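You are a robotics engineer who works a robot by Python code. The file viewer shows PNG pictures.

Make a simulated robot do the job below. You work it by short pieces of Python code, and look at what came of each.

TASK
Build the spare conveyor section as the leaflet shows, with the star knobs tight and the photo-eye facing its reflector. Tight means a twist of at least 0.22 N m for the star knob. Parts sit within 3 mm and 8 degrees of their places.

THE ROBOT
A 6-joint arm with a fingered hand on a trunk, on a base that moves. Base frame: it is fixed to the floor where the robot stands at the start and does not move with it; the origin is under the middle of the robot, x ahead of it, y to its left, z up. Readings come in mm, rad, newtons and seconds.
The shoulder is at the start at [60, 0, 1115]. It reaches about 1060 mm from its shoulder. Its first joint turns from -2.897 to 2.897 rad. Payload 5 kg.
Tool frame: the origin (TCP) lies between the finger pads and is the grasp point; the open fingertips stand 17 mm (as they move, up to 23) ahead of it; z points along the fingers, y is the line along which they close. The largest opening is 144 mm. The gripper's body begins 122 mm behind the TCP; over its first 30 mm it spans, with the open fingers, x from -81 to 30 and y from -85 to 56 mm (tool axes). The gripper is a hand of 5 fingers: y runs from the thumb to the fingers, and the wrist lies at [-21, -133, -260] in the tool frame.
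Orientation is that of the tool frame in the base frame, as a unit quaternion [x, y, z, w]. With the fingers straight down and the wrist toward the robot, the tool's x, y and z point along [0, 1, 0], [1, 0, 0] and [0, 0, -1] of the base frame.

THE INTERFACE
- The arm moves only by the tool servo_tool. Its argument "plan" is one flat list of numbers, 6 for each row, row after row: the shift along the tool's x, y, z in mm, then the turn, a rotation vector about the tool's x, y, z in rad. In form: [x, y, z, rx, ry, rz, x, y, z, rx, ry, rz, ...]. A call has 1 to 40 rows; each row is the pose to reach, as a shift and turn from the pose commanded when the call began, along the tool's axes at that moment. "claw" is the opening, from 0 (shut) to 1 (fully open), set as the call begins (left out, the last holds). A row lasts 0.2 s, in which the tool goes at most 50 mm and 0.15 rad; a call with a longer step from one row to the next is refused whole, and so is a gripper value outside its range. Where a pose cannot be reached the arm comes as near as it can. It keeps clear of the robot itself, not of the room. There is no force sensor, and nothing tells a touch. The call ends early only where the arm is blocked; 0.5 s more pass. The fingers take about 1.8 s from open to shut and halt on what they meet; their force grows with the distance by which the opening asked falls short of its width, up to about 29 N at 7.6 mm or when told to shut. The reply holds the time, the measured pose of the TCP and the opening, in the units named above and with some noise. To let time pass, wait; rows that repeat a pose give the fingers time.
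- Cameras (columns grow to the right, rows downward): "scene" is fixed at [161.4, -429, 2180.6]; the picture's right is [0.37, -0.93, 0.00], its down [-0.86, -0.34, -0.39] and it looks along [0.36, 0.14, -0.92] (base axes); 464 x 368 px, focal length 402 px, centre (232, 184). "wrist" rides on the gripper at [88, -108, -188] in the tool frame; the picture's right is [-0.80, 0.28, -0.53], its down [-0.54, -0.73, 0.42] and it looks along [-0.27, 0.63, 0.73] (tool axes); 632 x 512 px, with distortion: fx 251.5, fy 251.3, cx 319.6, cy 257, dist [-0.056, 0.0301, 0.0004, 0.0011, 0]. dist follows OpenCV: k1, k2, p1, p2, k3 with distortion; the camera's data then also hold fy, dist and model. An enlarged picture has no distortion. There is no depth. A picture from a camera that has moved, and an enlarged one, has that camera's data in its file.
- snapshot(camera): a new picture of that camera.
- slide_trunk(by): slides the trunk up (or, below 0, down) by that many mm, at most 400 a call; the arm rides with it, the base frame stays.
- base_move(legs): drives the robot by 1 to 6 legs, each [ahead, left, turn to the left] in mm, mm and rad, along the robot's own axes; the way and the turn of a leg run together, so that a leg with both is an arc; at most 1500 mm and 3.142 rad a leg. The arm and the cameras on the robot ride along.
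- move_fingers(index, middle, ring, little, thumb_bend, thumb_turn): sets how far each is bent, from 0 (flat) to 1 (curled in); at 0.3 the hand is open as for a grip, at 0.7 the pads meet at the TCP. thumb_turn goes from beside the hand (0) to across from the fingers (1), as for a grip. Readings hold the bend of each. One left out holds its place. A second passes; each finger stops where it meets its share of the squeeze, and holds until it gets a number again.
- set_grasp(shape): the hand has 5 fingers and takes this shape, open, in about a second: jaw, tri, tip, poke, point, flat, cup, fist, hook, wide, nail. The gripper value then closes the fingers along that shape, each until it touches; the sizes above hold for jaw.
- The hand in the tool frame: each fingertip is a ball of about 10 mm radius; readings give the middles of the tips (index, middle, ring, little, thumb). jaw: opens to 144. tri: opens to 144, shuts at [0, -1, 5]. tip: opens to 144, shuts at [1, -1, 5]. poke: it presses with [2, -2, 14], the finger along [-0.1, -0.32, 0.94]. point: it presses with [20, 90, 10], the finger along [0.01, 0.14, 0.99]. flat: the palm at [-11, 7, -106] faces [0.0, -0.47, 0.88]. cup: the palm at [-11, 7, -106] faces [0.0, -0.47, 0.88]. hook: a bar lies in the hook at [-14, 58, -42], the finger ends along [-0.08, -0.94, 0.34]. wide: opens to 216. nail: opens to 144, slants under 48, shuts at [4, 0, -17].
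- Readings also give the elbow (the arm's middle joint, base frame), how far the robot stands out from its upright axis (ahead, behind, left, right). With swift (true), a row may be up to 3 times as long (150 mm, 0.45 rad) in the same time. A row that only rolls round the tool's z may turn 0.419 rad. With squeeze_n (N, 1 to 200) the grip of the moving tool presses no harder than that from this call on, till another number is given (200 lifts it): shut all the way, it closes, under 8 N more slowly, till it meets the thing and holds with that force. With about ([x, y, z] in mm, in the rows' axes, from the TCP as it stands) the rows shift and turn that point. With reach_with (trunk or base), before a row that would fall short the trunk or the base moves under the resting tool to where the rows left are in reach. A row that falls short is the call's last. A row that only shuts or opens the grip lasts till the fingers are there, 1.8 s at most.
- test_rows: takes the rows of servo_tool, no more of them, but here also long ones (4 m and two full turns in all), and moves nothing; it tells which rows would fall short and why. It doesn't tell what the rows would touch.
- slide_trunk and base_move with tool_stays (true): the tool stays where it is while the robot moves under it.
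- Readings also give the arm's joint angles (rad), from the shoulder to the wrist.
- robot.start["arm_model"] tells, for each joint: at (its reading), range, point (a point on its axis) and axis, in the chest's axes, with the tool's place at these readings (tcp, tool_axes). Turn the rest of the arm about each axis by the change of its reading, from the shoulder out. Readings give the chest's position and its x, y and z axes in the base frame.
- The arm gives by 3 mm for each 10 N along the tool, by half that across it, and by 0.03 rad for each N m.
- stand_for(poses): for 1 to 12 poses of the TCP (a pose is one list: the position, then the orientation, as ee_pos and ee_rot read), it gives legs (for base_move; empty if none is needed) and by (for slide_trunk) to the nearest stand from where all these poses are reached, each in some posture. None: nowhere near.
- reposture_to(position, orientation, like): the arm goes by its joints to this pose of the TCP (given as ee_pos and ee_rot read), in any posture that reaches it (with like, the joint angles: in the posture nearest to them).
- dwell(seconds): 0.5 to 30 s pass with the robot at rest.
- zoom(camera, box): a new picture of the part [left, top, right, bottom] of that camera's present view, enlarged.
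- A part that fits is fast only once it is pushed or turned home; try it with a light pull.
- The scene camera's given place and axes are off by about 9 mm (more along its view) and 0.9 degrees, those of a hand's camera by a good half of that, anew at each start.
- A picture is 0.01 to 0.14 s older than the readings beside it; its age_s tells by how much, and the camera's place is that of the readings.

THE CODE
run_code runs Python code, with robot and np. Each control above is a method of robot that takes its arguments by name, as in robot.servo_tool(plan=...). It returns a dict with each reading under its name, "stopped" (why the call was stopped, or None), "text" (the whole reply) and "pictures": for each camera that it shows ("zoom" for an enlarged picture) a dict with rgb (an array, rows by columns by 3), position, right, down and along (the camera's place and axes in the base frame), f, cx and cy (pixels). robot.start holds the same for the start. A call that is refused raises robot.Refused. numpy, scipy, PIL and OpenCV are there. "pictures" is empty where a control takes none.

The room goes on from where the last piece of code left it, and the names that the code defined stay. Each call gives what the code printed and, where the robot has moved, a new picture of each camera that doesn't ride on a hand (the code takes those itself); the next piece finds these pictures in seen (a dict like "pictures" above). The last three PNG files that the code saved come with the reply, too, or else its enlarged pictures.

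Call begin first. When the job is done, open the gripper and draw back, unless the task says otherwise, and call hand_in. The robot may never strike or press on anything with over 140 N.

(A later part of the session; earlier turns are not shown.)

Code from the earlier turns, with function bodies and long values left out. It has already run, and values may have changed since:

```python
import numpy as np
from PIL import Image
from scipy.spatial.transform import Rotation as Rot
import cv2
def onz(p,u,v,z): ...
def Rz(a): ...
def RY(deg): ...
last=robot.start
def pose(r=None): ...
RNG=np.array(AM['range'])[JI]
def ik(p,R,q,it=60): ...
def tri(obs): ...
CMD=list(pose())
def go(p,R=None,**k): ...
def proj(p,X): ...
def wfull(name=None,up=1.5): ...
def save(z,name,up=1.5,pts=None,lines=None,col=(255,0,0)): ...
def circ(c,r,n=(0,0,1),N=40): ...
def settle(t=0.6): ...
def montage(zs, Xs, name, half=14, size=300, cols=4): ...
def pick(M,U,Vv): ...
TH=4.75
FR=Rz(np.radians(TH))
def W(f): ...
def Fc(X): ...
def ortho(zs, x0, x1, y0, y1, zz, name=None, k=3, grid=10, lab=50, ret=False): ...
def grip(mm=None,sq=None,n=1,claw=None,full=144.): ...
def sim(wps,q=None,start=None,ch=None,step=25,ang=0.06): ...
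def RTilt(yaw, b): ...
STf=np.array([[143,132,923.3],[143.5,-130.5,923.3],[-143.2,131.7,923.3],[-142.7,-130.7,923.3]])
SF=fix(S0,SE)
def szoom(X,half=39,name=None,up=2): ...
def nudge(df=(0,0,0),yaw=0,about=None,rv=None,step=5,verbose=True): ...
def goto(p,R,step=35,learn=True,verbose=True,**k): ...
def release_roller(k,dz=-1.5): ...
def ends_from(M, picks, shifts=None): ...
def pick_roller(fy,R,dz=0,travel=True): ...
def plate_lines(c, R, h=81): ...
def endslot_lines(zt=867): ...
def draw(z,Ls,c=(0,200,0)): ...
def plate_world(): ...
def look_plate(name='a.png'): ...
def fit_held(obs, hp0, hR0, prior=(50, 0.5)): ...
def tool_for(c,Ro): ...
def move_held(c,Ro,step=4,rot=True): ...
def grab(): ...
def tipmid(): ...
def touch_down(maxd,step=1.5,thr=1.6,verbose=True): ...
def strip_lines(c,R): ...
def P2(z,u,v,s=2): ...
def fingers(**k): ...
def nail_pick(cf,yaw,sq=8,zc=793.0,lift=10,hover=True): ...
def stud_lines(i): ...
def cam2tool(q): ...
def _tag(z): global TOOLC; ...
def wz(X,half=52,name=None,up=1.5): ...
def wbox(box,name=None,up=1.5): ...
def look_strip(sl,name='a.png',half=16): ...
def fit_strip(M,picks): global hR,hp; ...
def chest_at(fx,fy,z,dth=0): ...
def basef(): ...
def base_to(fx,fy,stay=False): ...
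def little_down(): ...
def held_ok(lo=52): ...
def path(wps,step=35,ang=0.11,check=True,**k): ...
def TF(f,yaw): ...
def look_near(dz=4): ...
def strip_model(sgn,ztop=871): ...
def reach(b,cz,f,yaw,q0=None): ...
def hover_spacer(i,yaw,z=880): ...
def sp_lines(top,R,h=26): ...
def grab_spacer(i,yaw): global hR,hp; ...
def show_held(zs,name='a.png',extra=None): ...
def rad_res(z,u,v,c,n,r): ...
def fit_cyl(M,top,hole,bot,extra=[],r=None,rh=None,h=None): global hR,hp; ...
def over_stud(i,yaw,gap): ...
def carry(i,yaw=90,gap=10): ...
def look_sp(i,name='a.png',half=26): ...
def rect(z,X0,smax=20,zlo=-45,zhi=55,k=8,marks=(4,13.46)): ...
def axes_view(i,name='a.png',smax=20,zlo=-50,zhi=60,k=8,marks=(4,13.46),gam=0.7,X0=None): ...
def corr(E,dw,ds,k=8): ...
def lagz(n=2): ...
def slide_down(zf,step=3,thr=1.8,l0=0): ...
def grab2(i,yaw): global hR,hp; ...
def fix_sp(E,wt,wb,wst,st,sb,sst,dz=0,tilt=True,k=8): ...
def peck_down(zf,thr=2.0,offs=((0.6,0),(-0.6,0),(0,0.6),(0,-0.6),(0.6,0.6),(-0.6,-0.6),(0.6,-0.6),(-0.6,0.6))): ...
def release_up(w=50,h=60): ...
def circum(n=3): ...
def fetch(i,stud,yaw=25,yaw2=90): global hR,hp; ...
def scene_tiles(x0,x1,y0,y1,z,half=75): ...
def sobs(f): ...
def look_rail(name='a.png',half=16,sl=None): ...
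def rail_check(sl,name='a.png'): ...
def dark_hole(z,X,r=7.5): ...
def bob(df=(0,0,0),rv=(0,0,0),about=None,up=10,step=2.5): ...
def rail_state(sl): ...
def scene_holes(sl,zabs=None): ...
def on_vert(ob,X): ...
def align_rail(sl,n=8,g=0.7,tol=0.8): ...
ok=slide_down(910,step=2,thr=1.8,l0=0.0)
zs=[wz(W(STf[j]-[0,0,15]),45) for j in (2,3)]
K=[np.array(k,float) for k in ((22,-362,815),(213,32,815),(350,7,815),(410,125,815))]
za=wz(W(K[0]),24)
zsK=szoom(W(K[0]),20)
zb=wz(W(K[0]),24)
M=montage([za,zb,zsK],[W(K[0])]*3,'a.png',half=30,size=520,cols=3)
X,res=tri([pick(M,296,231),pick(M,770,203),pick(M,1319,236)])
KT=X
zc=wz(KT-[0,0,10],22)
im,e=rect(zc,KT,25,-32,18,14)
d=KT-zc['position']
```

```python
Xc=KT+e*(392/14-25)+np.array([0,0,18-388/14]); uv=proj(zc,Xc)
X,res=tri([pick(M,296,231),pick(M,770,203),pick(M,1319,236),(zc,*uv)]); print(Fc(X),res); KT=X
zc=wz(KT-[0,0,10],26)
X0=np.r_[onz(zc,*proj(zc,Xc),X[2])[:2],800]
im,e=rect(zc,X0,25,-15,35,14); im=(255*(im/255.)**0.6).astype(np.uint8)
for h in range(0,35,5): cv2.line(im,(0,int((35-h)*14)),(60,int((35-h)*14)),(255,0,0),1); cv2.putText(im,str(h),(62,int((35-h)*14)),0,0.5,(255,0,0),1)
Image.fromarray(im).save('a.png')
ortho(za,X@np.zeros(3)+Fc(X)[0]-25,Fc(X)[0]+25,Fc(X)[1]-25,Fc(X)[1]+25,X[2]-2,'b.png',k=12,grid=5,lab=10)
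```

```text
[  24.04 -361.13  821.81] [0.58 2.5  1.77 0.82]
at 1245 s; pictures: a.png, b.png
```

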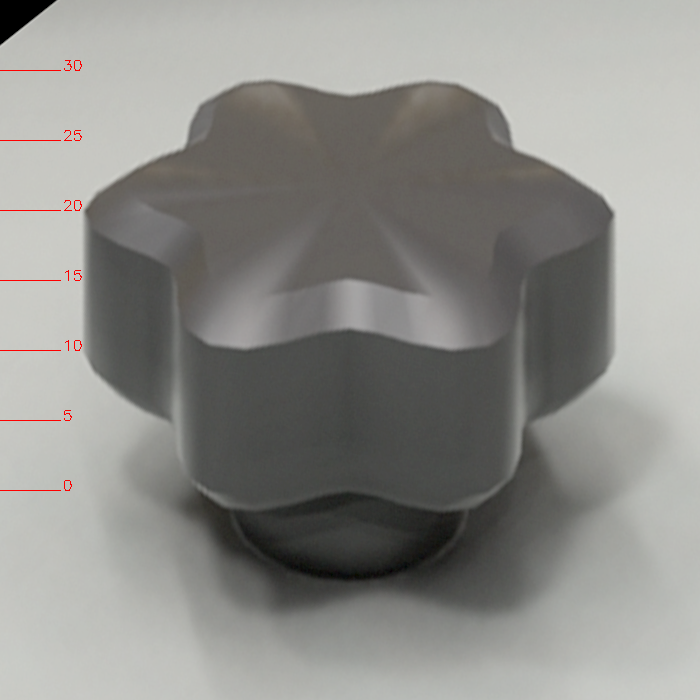

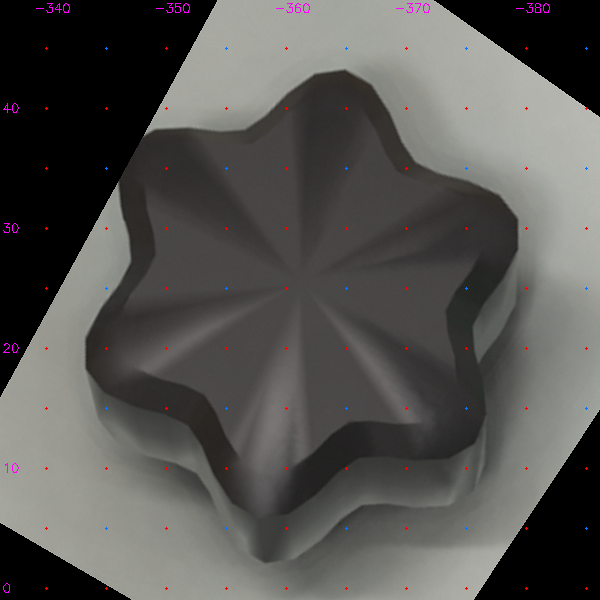

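```python
def yaw_range(b,cz,f,y0=None):
    az=np.degrees(np.arctan2(f[1]-b[1],f[0]-b[0]-60)); y0=az+40 if y0 is None else y0
    q0=reach(b,cz,f,y0)
    if q0 is None: return None
    out=[];m5=9
    for sg in (1,-1):
        q=q0;y=y0
        while abs(y-y0)<330:
            q2=reach(b,cz,f,y+sg*4,q0=q) if False else None
            cp,cR=chest_at(b[0],b[1],cz); q2,ok=ik(cR.T@(W(f)-cp),cR.T@RY(TH+y+sg*4),q)
            if not ok or np.abs(q2-q).max()>0.25 or (q2>RNG[:,1]-0.04).any() or (q2<RNG[:,0]+0.04).any(): break
            q=q2;y+=sg*4;m5=min(m5,q[4])
        out.append(round(y))
    return out,round(az),round(m5,2)
for b in [(-496,-401),(-495,0),(-495,-131),(-700,0),(-700,-131),(-495,300),(-600,-400)]:
    print(b,[yaw_range(b,958,[f[0],f[1],942]) for f in STf])
```

```text
(-496, -401) [([91, -25], 43, np.float64(0.91)), ([133, -99], 25, np.float64(0.69)), ([173, -71], 61, np.float64(0.67)), ([155, -181], 43, np.float64(0.73))]
(-495, 0) [([125, -123], 13, np.float64(0.66)), ([99, -149], -13, np.float64(0.66)), ([132, 32], 24, np.float64(0.92)), ([84, -16], -24, np.float64(0.92))]
(-495, -131) [([132, -100], 24, np.float64(0.69)), ([112, -140], 0, np.float64(0.65)), ([154, -182], 42, np.float64(0.74)), ([108, 24], 0, np.float64(1.16))]
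(-700, 0) [([54, -54], 10, np.float64(0.93)), ([35, -73], -9, np.float64(0.94)), ([127, -153], 15, np.float64(0.65)), ([97, -183], -15, np.float64(0.65))]
(-700, -131) [None, ([52, -68], 0, np.float64(0.91)), ([140, -120], 28, np.float64(0.65)), ([112, -224], 0, np.float64(0.65))]
(-495, 300) [([96, -152], -16, np.float64(0.66)), ([39, -133], -37, np.float64(0.79)), ([78, -254], -30, np.float64(0.84)), ([56, -216], -56, np.float64(0.64))]
(-600, -400) [None, ([94, -66], 22, np.float64(0.81)), ([157, -67], 53, np.float64(0.71)), ([146, -190], 34, np.float64(0.66))]
at 1245 s; pictures: none, as the robot has not moved
```

```python
K[0]=np.array([24.5,-361.3,823.5])
go(W([60,-500,930]),RY(TH+60),verbose=False)
grip(50,sq=12,n=2)
goto(W([K[0][0],K[0][1],900]),RY(TH+51))
goto(W([K[0][0],K[0][1],865]),RY(TH+51),step=15)
def star_lines(c,R,r0=14,r1=19,dz=2):
    a=np.radians(np.arange(0,361,5)); r=(r0+r1)/2+(r1-r0)/2*np.cos(6*(a-np.pi/2))
    return [c+(np.c_[r*np.cos(a),r*np.sin(a),np.full(len(a),dz)])@R.T, circ(c,0.7,R[:,2])]
zz=wz(W(K[0]),32); save(draw(zz,star_lines(W(K[0]),RY(TH+51)),(255,0,0)),'a.png',1.5)
```

```text
grip w 50.5 tips [[12.4, 34.6, 5.8], [-13.0, 34.7, 5.1], [-35.4, -10.5, -78.6], [-50.6, -11.4, -88.7], [0.3, -35.8, 4.2]] bend [0.56, 0.56, 0.95, 0.96, 0.56, 1.0]
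at [  23.6  -362.78  900.  ] err [-0.9  -1.48  0.  ] rot [0.09 0.21 0.17] w 51.1 q [ 0.23 -0.06  2.1   0.45  1.07 -1.79]
at [  22.8  -362.71  864.9 ] err [-1.7  -1.41 -0.1 ] rot [-0.06  0.15  0.06] w 51.1 q [ 0.23 -0.02  2.15  0.53  0.99 -1.85]
at 1252 s; pictures: scene, a.png
```

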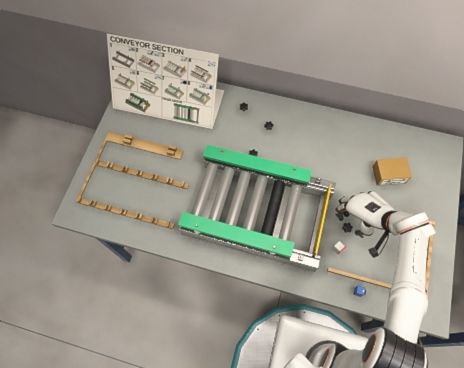

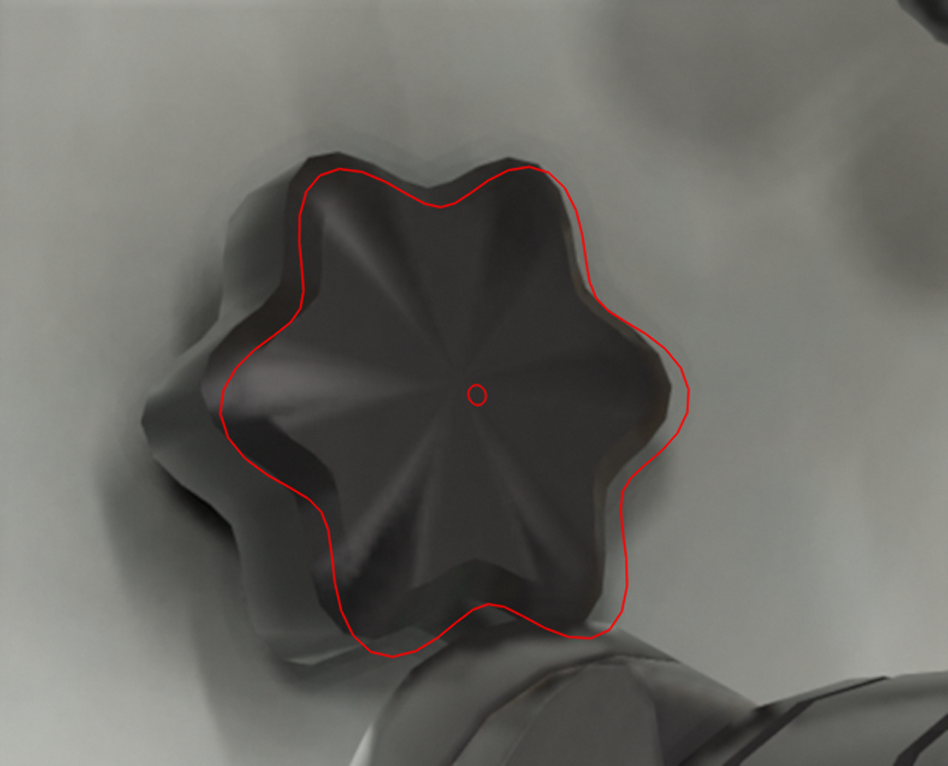

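```python
KX=onz(zz,462/1.5,378/1.5,823.5); print(Fc(KX))
Rk=RY(TH+51)
goto(np.r_[KX[:2],821.5]-3.3*Rk[:,1],Rk,step=10,learn=False)
z0=wz(KX,32)
grip(0,sq=12,n=3); settle(0.5)
z1=wz(KX,32)
p,Rt=pose(); hp=Rt.T@(KX-p); hR=Rt.T@Rk; print(hp)
nudge([0,0,25],step=6); z2=wz(plate_world()[0],32); print(last['fingertips'])
def show_knob(zs,name='a.png'):
    out=[];Xs=[]
    for q in zs:
        p,Rt=q['tool'];c,R=p+Rt@hp,Rt@hR
        out.append(draw(q,star_lines(c,R)+[circ(c+R[:,2]*23.5,8.5,R[:,2])],(255,0,0)));Xs.append(c+R[:,2]*6)
    return montage(out,Xs,name,half=30,size=520,cols=3)
M=show_knob([z0,z1,z2])
```

```text
[  23.65 -359.89  823.5 ]
at [  21.9  -360.33  821.4 ] err [ 0.32  2.12 -0.1 ] rot [-0.06  0.15  0.06] w 51.1 q [ 0.22  0.05  2.2   0.64  0.9  -1.94]
grip w 23.9 tips [[12.1, 15.9, 4.9], [-13.4, 21.1, 6.2], [-35.9, -10.4, -86.2], [-51.2, -10.1, -95.4], [0.4, -24.6, 4.4]] bend [0.67, 0.64, 0.98, 1.0, 0.62, 1.0]
[-1.03  1.52 -2.01]
moved [-0.11 -2.5  25.  ] [0.   0.   0.11] at [  21.78 -362.93  846.5 ] lag [ 0.2  -0.47  0.  ] w 21.0
[[12.1, 15.9, 4.9], [-12.0, 20.6, 6.5], [-36.1, -6.0, -92.8], [-51.6, -7.0, -99.6], [0.1, -24.0, 3.8]]
at 1258 s; pictures: scene, a.png
```

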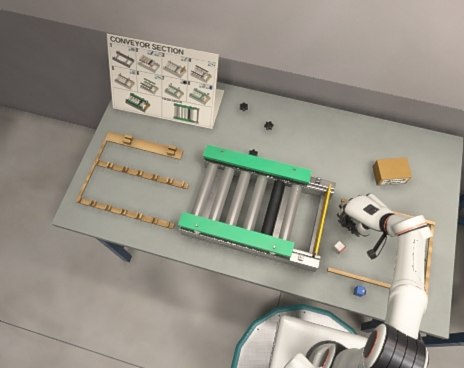

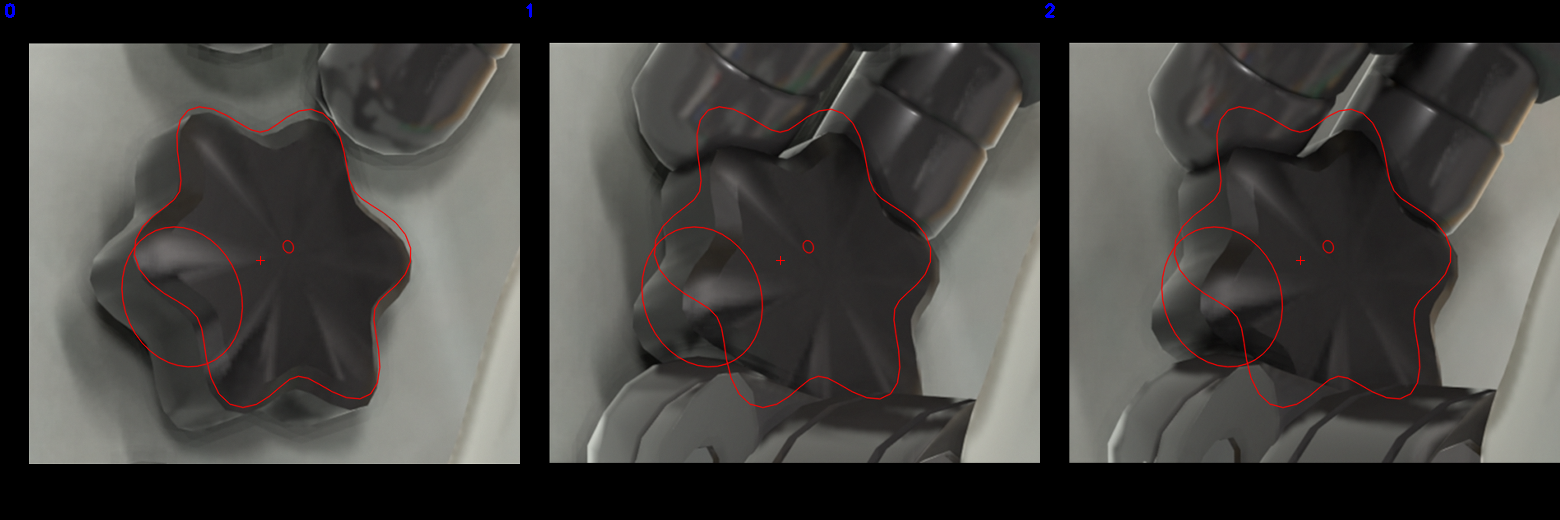

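```python
def big(z,name='a.png',up=1.8,gam=0.55):
    im=(255*(z['rgb']/255.)**gam).astype(np.uint8); Image.fromarray(im).resize((int(im.shape[1]*up),int(im.shape[0]*up)),Image.BICUBIC).save(name)
big(z0,'a.png'); big(z2,'b.png')
```

```text
at 1258 s; pictures: a.png, b.png
```

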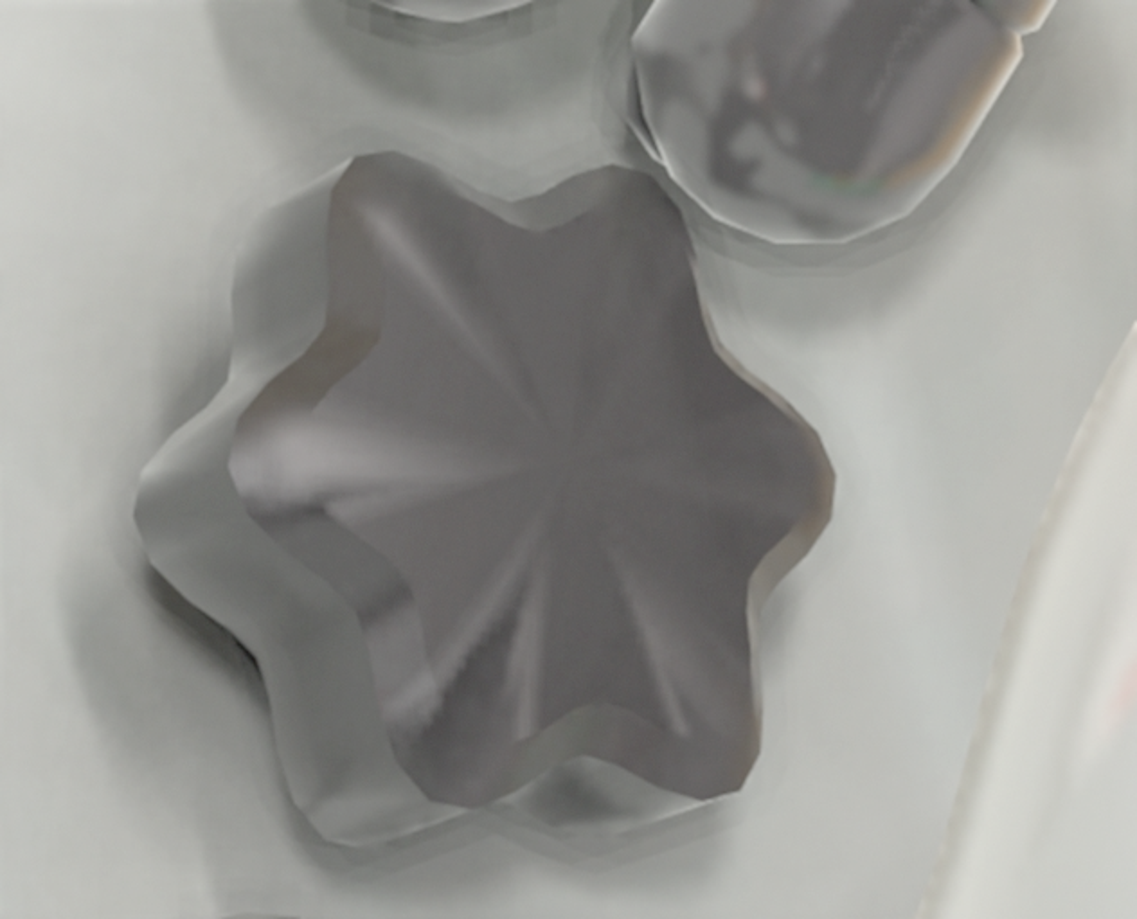

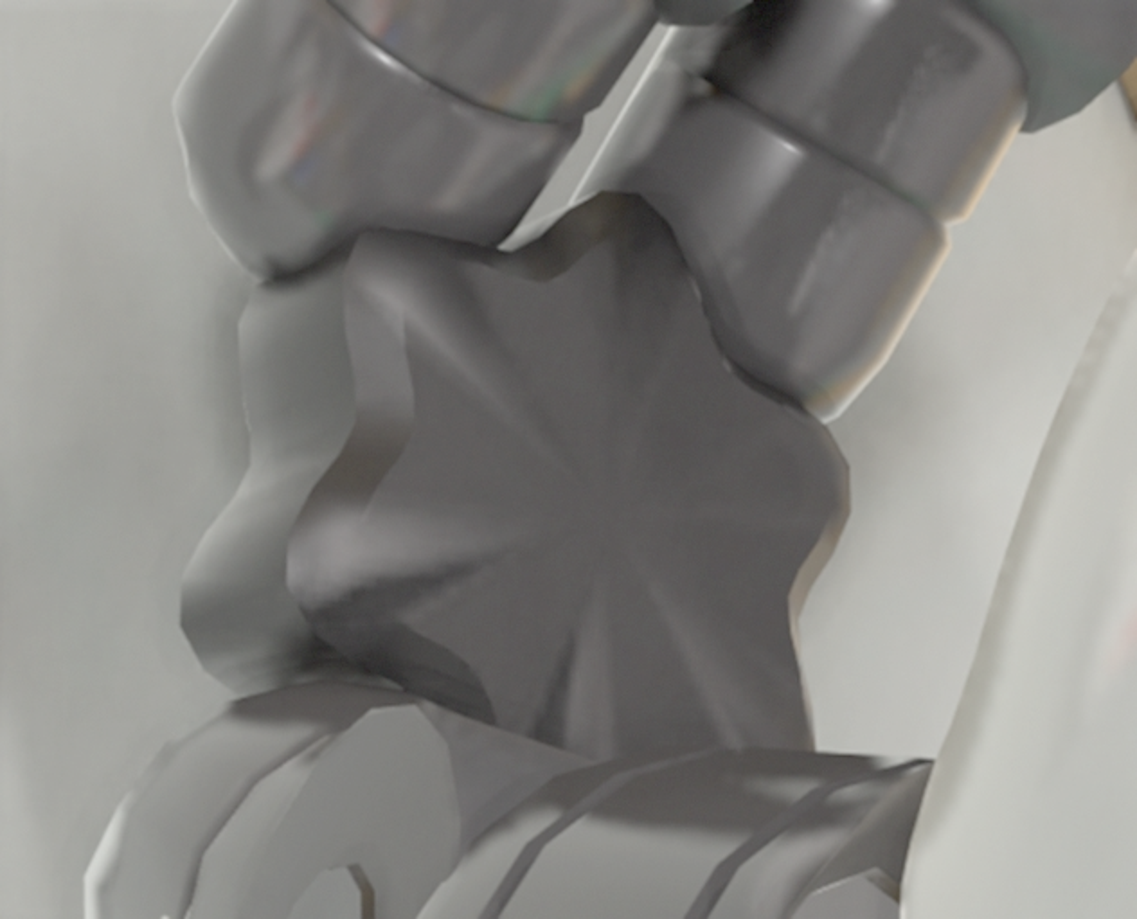

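```python
feat=[((570,465),(605,525),0),((229,460),(287,565),2),((135,512),(181,612),12.5),((324,328),(357,418),2),((382,335),(413,420),0),((229,380),(251,465),12.5),((512,201),(500,251),2),((542,231),(548,282),0),((612,165),(605,191),2),((835,475),(850,470),2),((749,580),(788,605),0)]
C0=onz(z0,570/1.8,465/1.8,823.5); print(Fc(C0))
mod=[Rk.T@(onz(z0,a[0]/1.8,a[1]/1.8,823.5-h)-C0) for a,b,h in feat]
for m in mod: print(m,np.hypot(*m[:2]),np.degrees(np.arctan2(m[1],m[0])))
hp,hR=fit_held([(m,(z2,b[0]/1.8,b[1]/1.8)) for m,(a,b,h) in zip(mod,feat)],np.array([-3.7,-1,-2.]),np.eye(3),prior=(3,1))
print('axis',hR[:,2],'bottom',hp+23.5*hR[:,2])
```

```text
[  22.23 -361.88  823.5 ]
[0. 0. 0.] 0.0 0.0
[16.94 -8.42  2.  ] 18.914880594132182 -26.428135047147123
[16.62 -8.24 12.5 ] 18.55039654554254 -26.374924884561242
[14.57  0.58  2.  ] 14.578044619247235 2.2708804609293893
[12.28  0.82  0.  ] 12.303301280852036 3.8308002507373193
[14.32  0.9  12.5 ] 14.352744771304437 3.6037506102566463
[ 6.92 12.83  2.  ] 14.578403426126647 61.66327511786471
[ 5.64 10.99  0.  ] 12.354696432238345 62.844821682373265
[ 2.   18.08  2.  ] 18.18666044388807 83.70038925719838
[-16.3    8.89   2.  ] 18.56490960278838 151.38172676121812
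[-11.84  -0.36   0.  ] 11.848978786431795 -178.24330118707513
res [ 0.07 -0.44 -0.2   0.27 -0.08  0.17 -0.15 -0.04  0.03 -0.07 -0.05 -0.1   0.68  0.05  0.06  0.01 -0.19  0.31 -0.14  0.13 -0.1  -0.3 ]
held [-4.15 -1.01 -2.45] [ 0.19  2.11 -9.13]
axis [ 0.04 -0.01  1.  ] bottom [-3.29 -1.16 21.04]
at 1258 s; pictures: none, as the robot has not moved
```

```python
KH=23.5
def knob_pose(i,yaw,gap):
    # tool pose with the knob's axis vertical over stud i
    n=hR[:,2]; rv=np.cross(n,[0,0,1.]); A=Rot.from_rotvec(rv/np.linalg.norm(rv)*np.arcsin(np.linalg.norm(rv))).as_matrix() if np.linalg.norm(rv)>1e-6 else np.eye(3)
    R=RY(TH+yaw)@A; return W(STf[i]+[0,0,gap+KH])-R@hp,R
def carry_knob(i,yaw,gap=26):
    p0=pose()[0]; pt,Rt=knob_pose(i,yaw,gap)
    path([(np.r_[p0[:2],1000],CMD[1],20),(np.r_[pt[:2],1000],Rt)],step=30,ang=0.09,verbose=False)
    goto(pt,Rt,step=10)
carry_knob(3,88)
E=axes_view(3,smax=24,zlo=-25,zhi=85,k=7,marks=(4,8.5),gam=0.5)
```

```text
at [-146.91 -128.76  968.9 ] err [-0.29  1.68 -1.31] rot [0.05 0.12 0.12] w 21.5 q [-0.4  -0.33  2.18  0.33  1.23 -1.74]
e wrist [ 0.7  -0.72  0.  ] e scene [-0.02 -1.    0.  ] centres at [168, 504, 840, 1176] px/mm 7
at 1264 s; pictures: scene, a.png
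```

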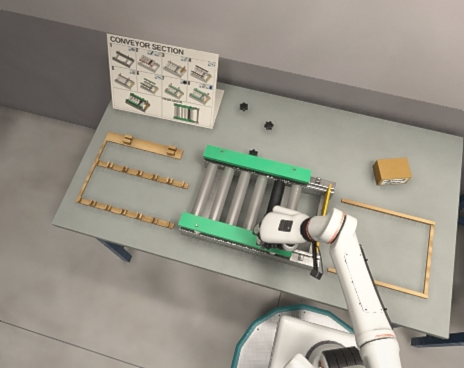

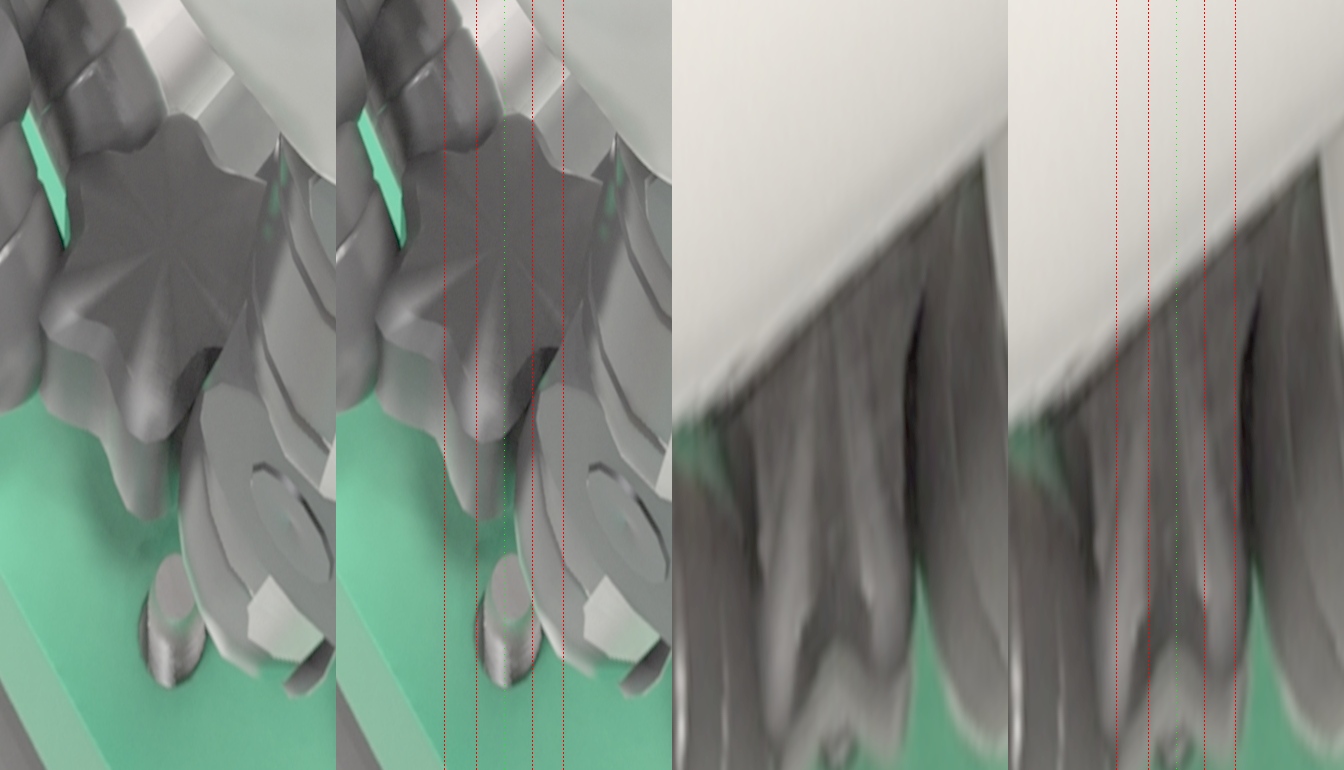

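```python
pt,Rt=knob_pose(3,72,22); goto(pt+FR@[0.5,-0.7,0],Rt,step=10)
def knob_view(i,name='a.png'):
    X0=W(STf[i]); zs=[wz(X0+[0,0,22],48),szoom(X0+[0,0,22],24)]; zs[1]['tool']=zs[0]['tool']; p,Rt=zs[0]['tool'];c,R=p+Rt@hp,Rt@hR
    out=[]
    for q in zs:
        q=dict(q); q['rgb']=(255*(q['rgb']/255.)**0.5).astype(np.uint8); out.append(q)
    print('knob top',Fc(c),'bottom',Fc(c+R[:,2]*KH))
    return montage(out,[X0+[0,0,26]]*2,name,half=32,size=750,cols=2)
M=knob_view(3)
```

```text
at [-145.15 -129.4   965.5 ] err [ 0.49  0.67 -0.71] rot [ 0.16 -0.34 -0.07] w 21.5 q [-0.46 -0.43  2.27  0.29  1.   -1.33]
knob top [-140.2  -131.64  967.53] bottom [-140.04 -131.57  944.04]
at 1265 s; pictures: scene, a.png
```

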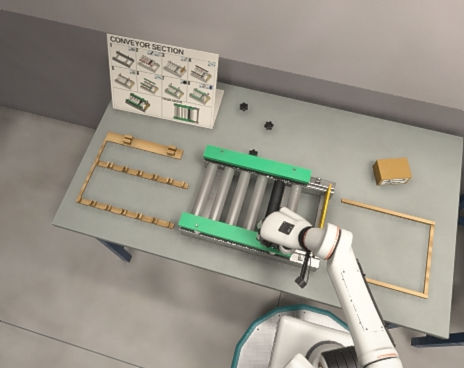

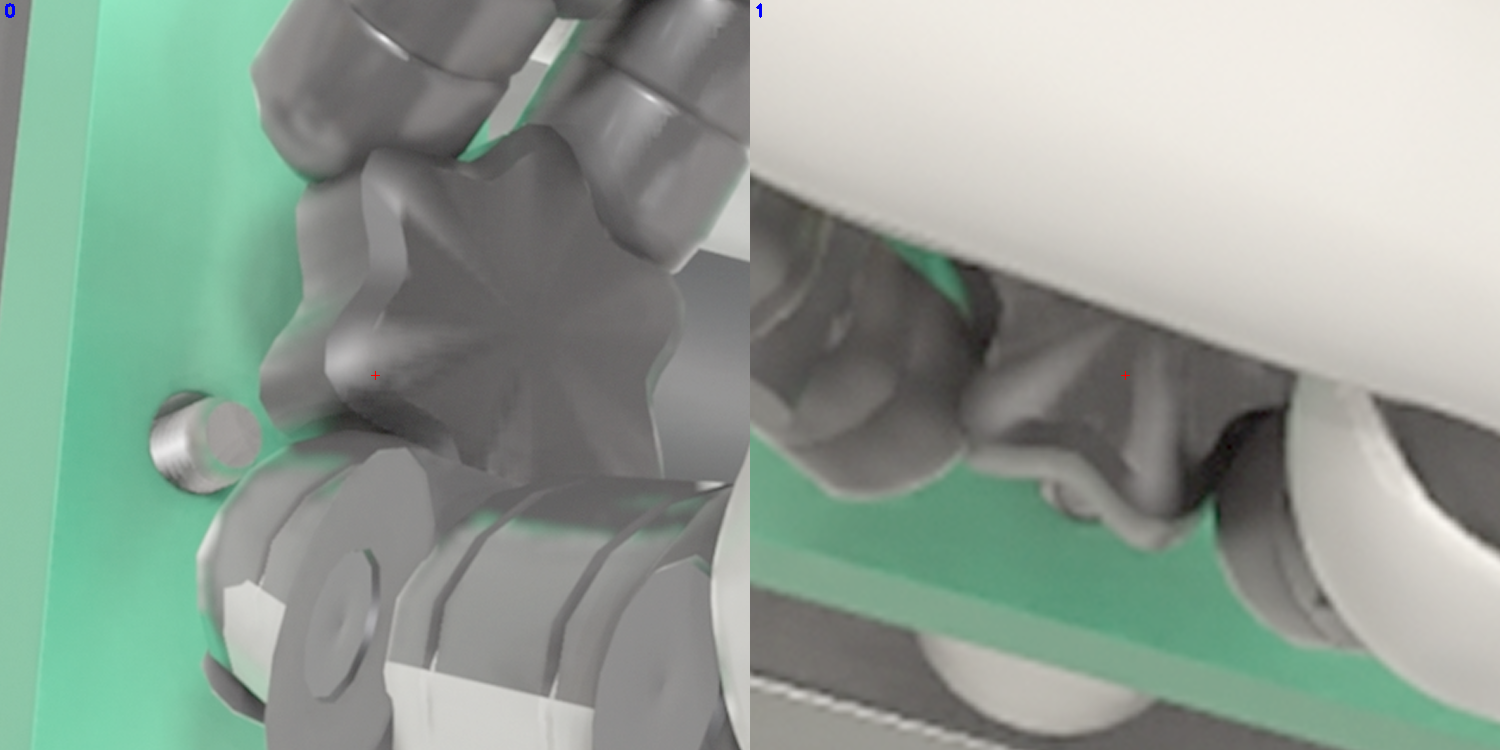

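```python
def knob_offset(i,M,kw,sw,ks):
    A,ra=tri([pick(M,*kw),pick(M,*ks)]); X0=W(STf[i]); B,rb=tri([pick(M,*sw),(SF,*proj(SF,X0))])
    print('knob',Fc(A),ra,'stud',Fc(B),rb,'diff',(A-B)@FR); return (A-B)@FR
d=knob_offset(3,M,(527,323),(231,435),(1152,300))
z=M[0][0][0]; p,Rt=z['tool']
print('wrist only',Fc(onz(*pick(M,527,323),(p+Rt@hp)[2])),Fc(onz(*pick(M,231,435),923.3)),Fc(onz(*pick(M,231,435),925)))
```

```text
knob [-141.47 -132.    969.95] [0.21 0.21] stud [-143.19 -131.82  926.08] [0.23 0.23] diff [ 1.72 -0.18 43.87]
wrist only [-139.88 -130.93  967.53] [-141.41 -131.11  923.3 ] [-142.39 -131.63  925.  ]
at 1265 s; pictures: none, as the robot has not moved
```

```python
z_hover=CMD[0][2]; l0=lagz(3); print(l0)
nudge([-1.8,0.1,-16],step=3)
ok=slide_down(z_hover-28,step=1.3,thr=1.5,l0=l0[2]); print(ok,'down',z_hover-CMD[0][2],lagz(3),last['fingertips'])
M=knob_view(3)
```

```text
[ 0.26  0.4  -0.43]
moved [ -0.09   0.11 -15.6 ] [0. 0. 0.] at [-145.24 -129.3   949.9 ] lag [ 2.    0.41 -0.03] w 21.9
z 948.6 [0.39 0.34 0.67]; contact at cmd z 947.3 lag [0.59 0.36 1.27]
False down 18.59999999999991 [0.59 0.33 1.27] [[12.1, 15.9, 4.9], [-11.8, 21.4, 5.5], [-36.1, -6.0, -92.8], [-51.6, -7.0, -99.6], [-0.2, -22.5, 3.9]]
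knob top [-143.84 -131.16  949.2 ] bottom [-143.73 -131.12  925.7 ]
at 1272 s; pictures: scene, a.png
```

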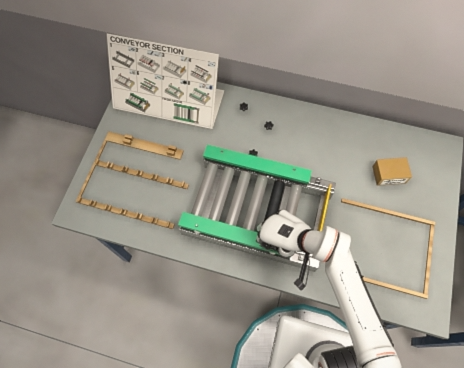

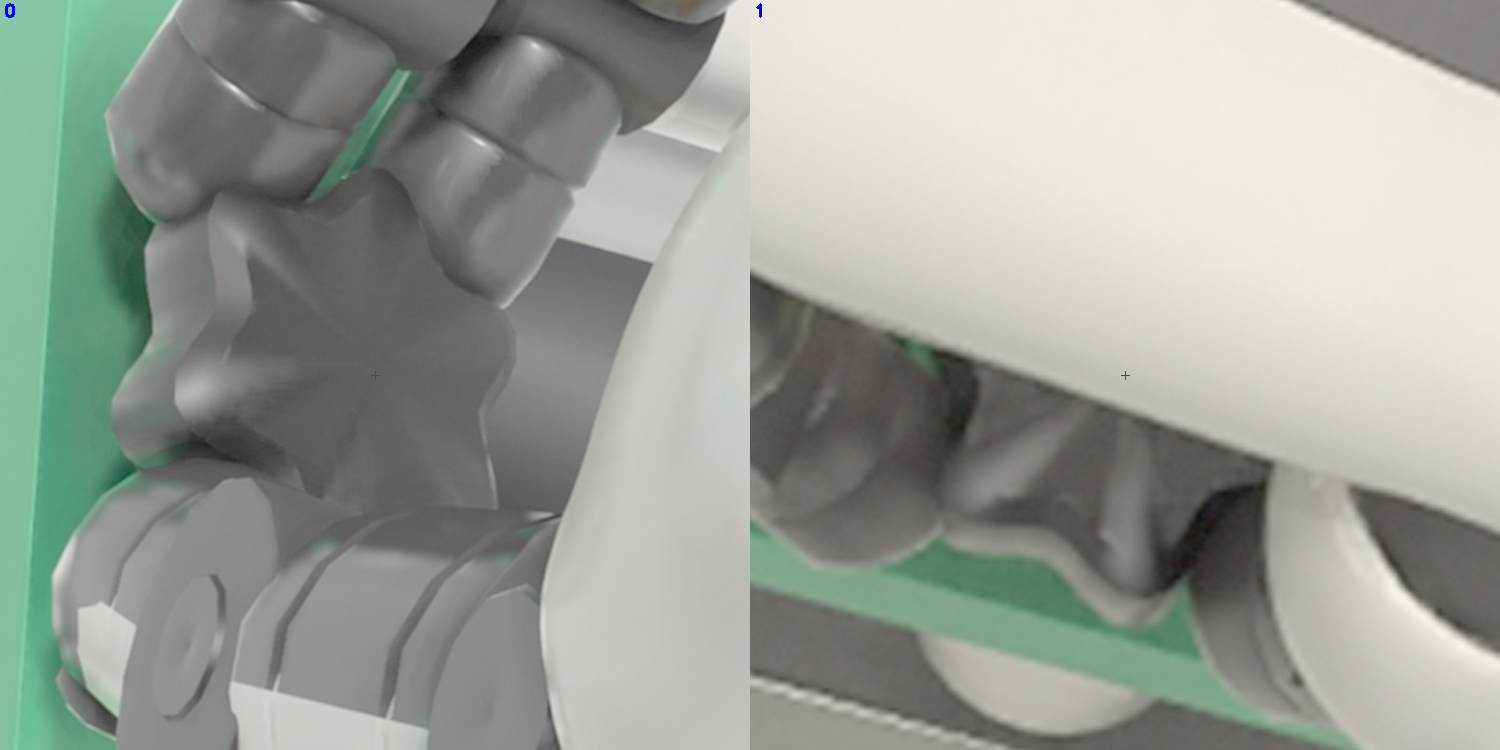

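```python
for k in range(5):
    nudge([0,0,-1.5],step=2)
    if (pose()[0]-CMD[0])[2]>2.6: break
print('down',z_hover-CMD[0][2],last['fingertips'])
M=knob_view(3)
```

```text
moved [ 1.34 -0.81 -2.6 ] [0. 0. 0.] at [-145.32 -130.19  946.  ] lag [ 1.93 -0.49  0.17] w 22.3
moved [-1.69  0.14 -2.1 ] [0. 0. 0.] at [-147.01 -130.05  943.9 ] lag [ 0.23 -0.35 -0.43] w 22.6
moved [ 0.   0.  -0.2] [-0.11  0.02 -0.  ] at [-147.01 -130.05  943.7 ] lag [ 0.23 -0.35  0.87] w 22.8
moved [ 0.12  0.19 -0.3 ] [0. 0. 0.] at [-146.9  -129.86  943.4 ] lag [ 0.35 -0.16  2.07] w 23.1
moved [0.53 0.36 0.2 ] [-0.02 -0.11 -0.  ] at [-146.37 -129.5   943.6 ] lag [0.88 0.2  3.77] w 23.2
down 26.09999999999991 [[12.1, 15.9, 4.9], [-12.7, 20.9, 5.2], [-36.1, -6.0, -92.8], [-51.6, -7.0, -99.6], [0.0, -24.4, 4.0]]
knob top [-143.33 -132.28  946.39] bottom [-143.18 -132.19  922.89]
at 1277 s; pictures: scene, a.png
```

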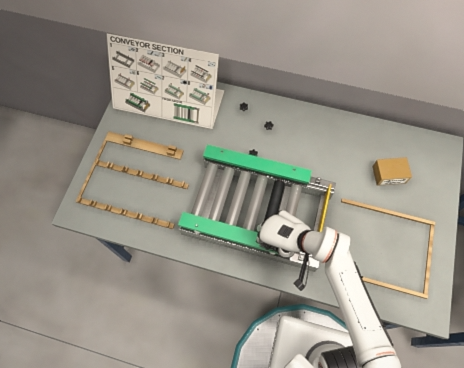

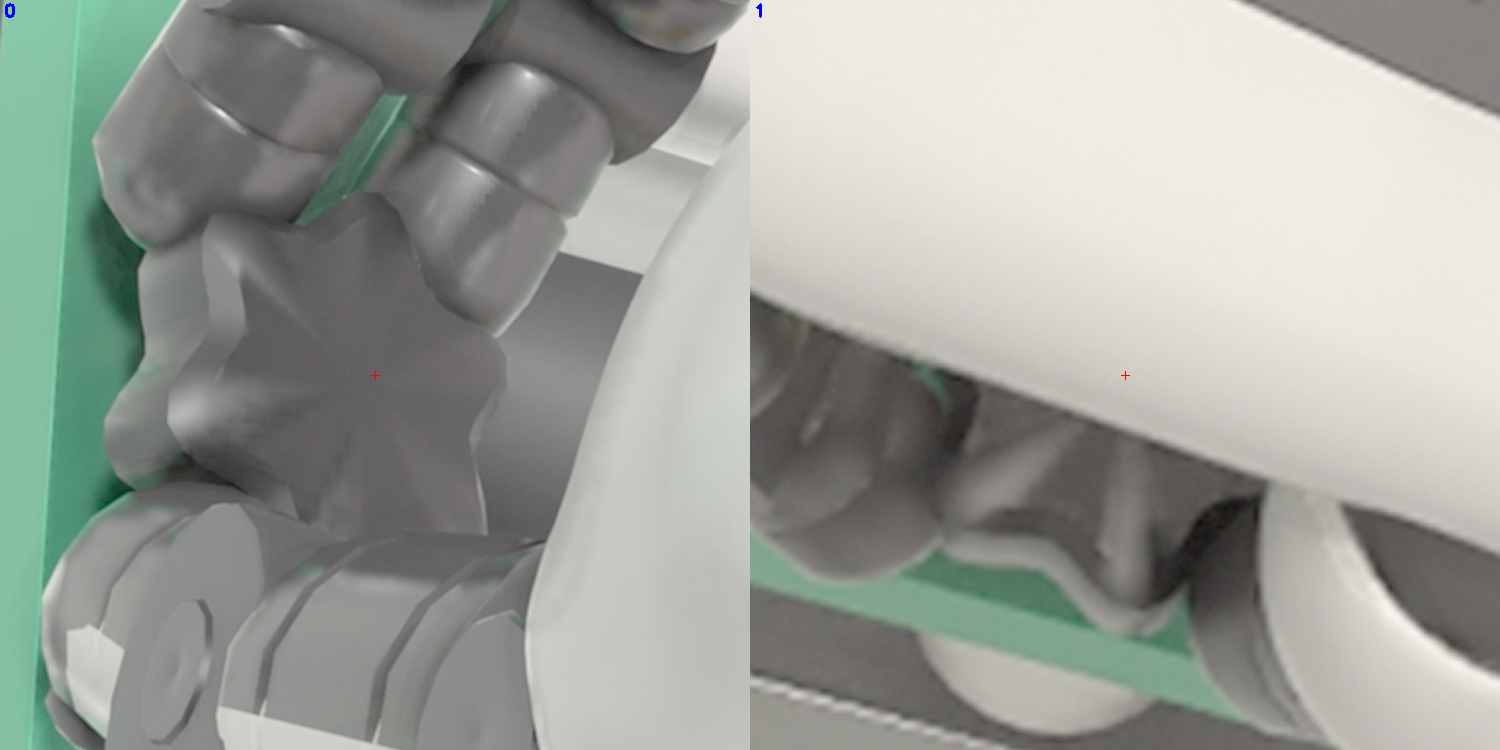

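```python
def yaw_of(R): y=R[:,1]@FR; return np.degrees(np.arctan2(y[1],y[0]))
def cc(t=None):
    t=np.array(last['fingertips'] if t is None else t)[[0,1,4],:2]; A=2*(t[0]-t[1:]); b=(t[0]**2).sum()-(t[1:]**2).sum(1); c=np.linalg.solve(A,b); return c,np.linalg.norm(t[0]-c)
def turn(deg,a,dz=0,ang=0.1,**k):
    n=max(1,int(np.ceil(abs(np.radians(deg))/ang))); p0,R0=CMD[0].copy(),CMD[1].copy(); w=[]
    for j in range(1,n+1):
        dR=Rz(np.radians(deg*j/n)); w.append((a+dR@(p0-a)+[0,0,dz*j/n],dR@R0))
    return path(w,step=45,ang=ang*1.05,verbose=False,**k)
def st(tag=''):
    p,R=pose(); c,r=cc(); t=np.array(last['fingertips'])
    print(tag,'yaw %.1f z %.1f lag'%(yaw_of(CMD[1]),p[2]),(p-CMD[0])@FR,'rot',np.degrees(Rot.from_matrix(R@CMD[1].T).as_rotvec())@FR,'cc',c,'r %.1f'%r,'x',t[[0,1,4],0],'knob',Fc(p+R@np.r_[c,0])[:2])
nudge([0,0,1.8],step=2); st()
A=CMD[0]+CMD[1]@(hp+hR[:,2]*8); print(Fc(A))
imgs=[]
for k in range(4):
    turn(-60,A,dz=-0.2); settle(0.5); st(); imgs.append(wz(W(STf[3]+[0,0,18]),40))
def gam(q,g=0.5): q=dict(q); q['rgb']=(255*(q['rgb']/255.)**g).astype(np.uint8); return q
M=montage([gam(q) for q in imgs],[W(STf[3]+[0,0,18])]*4,'a.png',half=32,size=400)
```

```text
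moved [-0.1   0.01  0.2 ] [0. 0. 0.] at [-146.47 -129.5   943.8 ] lag [0.78 0.21 2.17] w 23.2
 yaw 72.0 z 943.8 lag [0.78 0.21 2.17] rot [-0.04 -0.29 -0.05] cc [-4.24 -1.16] r 23.6 x [ 12.1 -12.7   0. ] knob [-142.79 -131.91]
[-143.69 -131.93  936.22]
 yaw 12.0 z 943.4 lag [1.6  0.68 1.97] rot [ 0.08 -0.11  0.12] cc [-4.18 -0.87] r 23.4 x [ 12.1 -12.7  -0.2] knob [-141.92 -131.33]
 yaw -48.0 z 943.0 lag [1.42 1.22 1.77] rot [-0.12  0.09  0.1 ] cc [-4.21 -0.98] r 23.5 x [ 12.1 -12.7   0.4] knob [-142.36 -130.83]
 yaw -108.0 z 942.5 lag [ 2.53 -1.1   1.47] rot [-0.17 -0.14 -0.16] cc [-3.12 -1.06] r 23.0 x [ 12.3 -13.    0.3] knob [-140.24 -133.27]
 yaw -168.0 z 941.5 lag [ 2.17 -0.9   0.67] rot [-0.16  0.02 -0.05] cc [-4.09 -1.37] r 23.0 x [ 12.2 -12.2  -0.9] knob [-141.17 -132.74]
at 1290 s; pictures: scene, a.png
```

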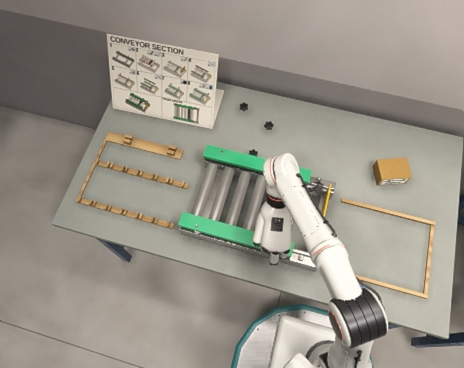

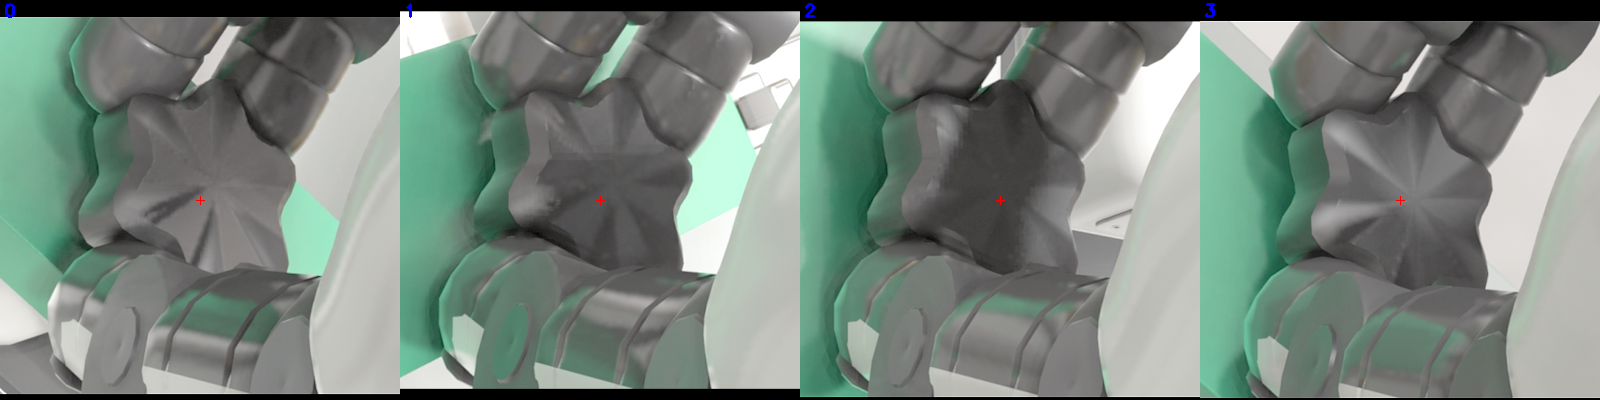

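```python
nudge([0,0,2],step=2); st()
nudge([0,0,1.5],step=2); st()
nudge([0,0,-3],step=2); st()
```

```text
moved [0.11 0.09 0.4 ] [-0.01  0.16  0.  ] at [-141.56 -136.93  941.9 ] lag [ 2.28 -0.81 -0.93] w 23.2
 yaw -168.0 z 941.9 lag [ 2.28 -0.81 -0.93] rot [-0.17  0.19 -0.04] cc [-4.39 -1.27] r 23.1 x [ 12.2 -11.5  -0.9] knob [-141.23 -132.38]
moved [0.61 0.05 0.6 ] [0. 0. 0.] at [-140.96 -136.88  942.5 ] lag [ 2.89 -0.76 -1.83] w 23.1
 yaw -168.0 z 942.5 lag [ 2.89 -0.76 -1.83] rot [-0.17  0.19 -0.04] cc [-4.33 -1.26] r 23.1 x [ 10.8 -11.5  -0.9] knob [-140.62 -132.39]
moved [-0.32  0.93 -0.8 ] [0. 0. 0.] at [-141.28 -135.95  941.7 ] lag [2.56 0.17 0.37] w 23.1
 yaw -168.0 z 941.7 lag [2.56 0.17 0.37] rot [-0.17  0.19 -0.04] cc [-3.86 -1.36] r 22.9 x [ 10.8 -12.8   1.5] knob [-140.75 -131.89]
at 1293 s; pictures: scene
```

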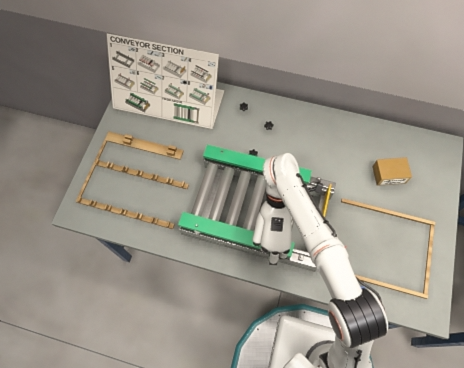

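```python
def regrip(A,yaw,z,sq=12,w=52):
    grip(w,sq=12,n=1)
    y0=yaw_of(CMD[1]); 
    while y0>yaw+5: y0-=360
    # centre first, then swing back in the open
    go(np.r_[A[:2],z+2]-1.0*RY(TH+y0)[:,1],RY(TH+y0),step=4,verbose=False)
    turn(yaw-y0,A,ang=0.13)
    go(np.r_[A[:2],z]-1.0*RY(TH+yaw)[:,1],RY(TH+yaw),step=4,verbose=False); settle(0.5)
    print('open lag',(pose()[0]-CMD[0])@FR)
    grip(0,sq=sq,n=2); settle(0.5); st('grip')
def stroke(i,A,n=5,dz=-0.25,piece=-60,name='a.png'):
    X=W(STf[i]+[0,0,16]); imgs=[wz(X,40)]
    for k in range(n):
        turn(piece,A,dz=dz); settle(0.5); st(); imgs.append(wz(X,40))
    out=[];Xs=[]
    for q in imgs:
        p,R=q['tool']; out.append(gam(q)); Xs.append(p+R@[0,0,0.])
    return montage(out,Xs,name,half=30,size=400,cols=3 if len(out)!=4 else 4)
A=W([-141.8,-132.0,935])
ok,Qs,mx=sim([(A+[0,0,6],RY(TH+y)) for y in range(-168,133,30)]); print(ok,mx,Qs[-1])
regrip(A,132,941.2)
M=stroke(3,A,n=5,dz=-0.35)
```

```text
True 0.1430312981928492 [-0.4  -0.    1.94  0.08  1.75 -2.57]
grip w 52.6 tips [[11.9, 37.0, 5.7], [-13.0, 35.4, 6.0], [-35.3, -9.7, -79.2], [-51.4, -12.0, -87.7], [0.2, -37.1, 4.1]] bend [0.56, 0.56, 0.95, 0.96, 0.55, 1.0]
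open lag [1.06 0.51 0.4 ]
grip w 26.2 tips [[11.4, 22.0, 4.8], [-12.3, 21.1, 6.7], [-35.4, -10.4, -84.2], [-50.2, -10.2, -93.1], [1.5, -23.4, 3.2]] bend [0.64, 0.64, 0.98, 0.99, 0.62, 1.0]
grip yaw 132.0 z 940.8 lag [ 0.5  -0.25 -0.4 ] rot [-0.    0.36 -0.08] cc [0.46 1.  ] r 23.8 x [ 12.4 -12.3   1.1] knob [-141.65 -132.55]
 yaw 72.0 z 941.2 lag [ 0.34 -0.35  0.35] rot [-0.02 -0.11  0.04] cc [-0.22  0.79] r 23.6 x [ 11.7 -12.3   1.1] knob [-141.31 -132.61]
 yaw 12.0 z 940.5 lag [0.17 0.79 0.  ] rot [ 0.01 -0.16  0.08] cc [-0.21 -0.  ] r 24.3 x [ 11.7 -12.3   0.8] knob [-142.57 -131.63]
 yaw -48.0 z 940.7 lag [-0.23  0.04  0.55] rot [-0.18  0.18  0.17] cc [ 0.26 -0.01] r 24.1 x [ 11.7 -12.4  -0.1] knob [-142.51 -131.04]
 yaw -108.0 z 941.5 lag [0.86 0.57 1.7 ] rot [-0.25 -0.07  0.28] cc [0.25 0.32] r 23.8 x [ 11.7 -12.4   0.5] knob [-140.49 -130.86]
 yaw -168.0 z 941.3 lag [0.89 0.05 1.85] rot [-0.42  0.22 -0.01] cc [0.25 0.32] r 23.8 x [ 11.7 -12.4   0.5] knob [-140.19 -132.05]
at 1325 s; pictures: scene, a.png
```

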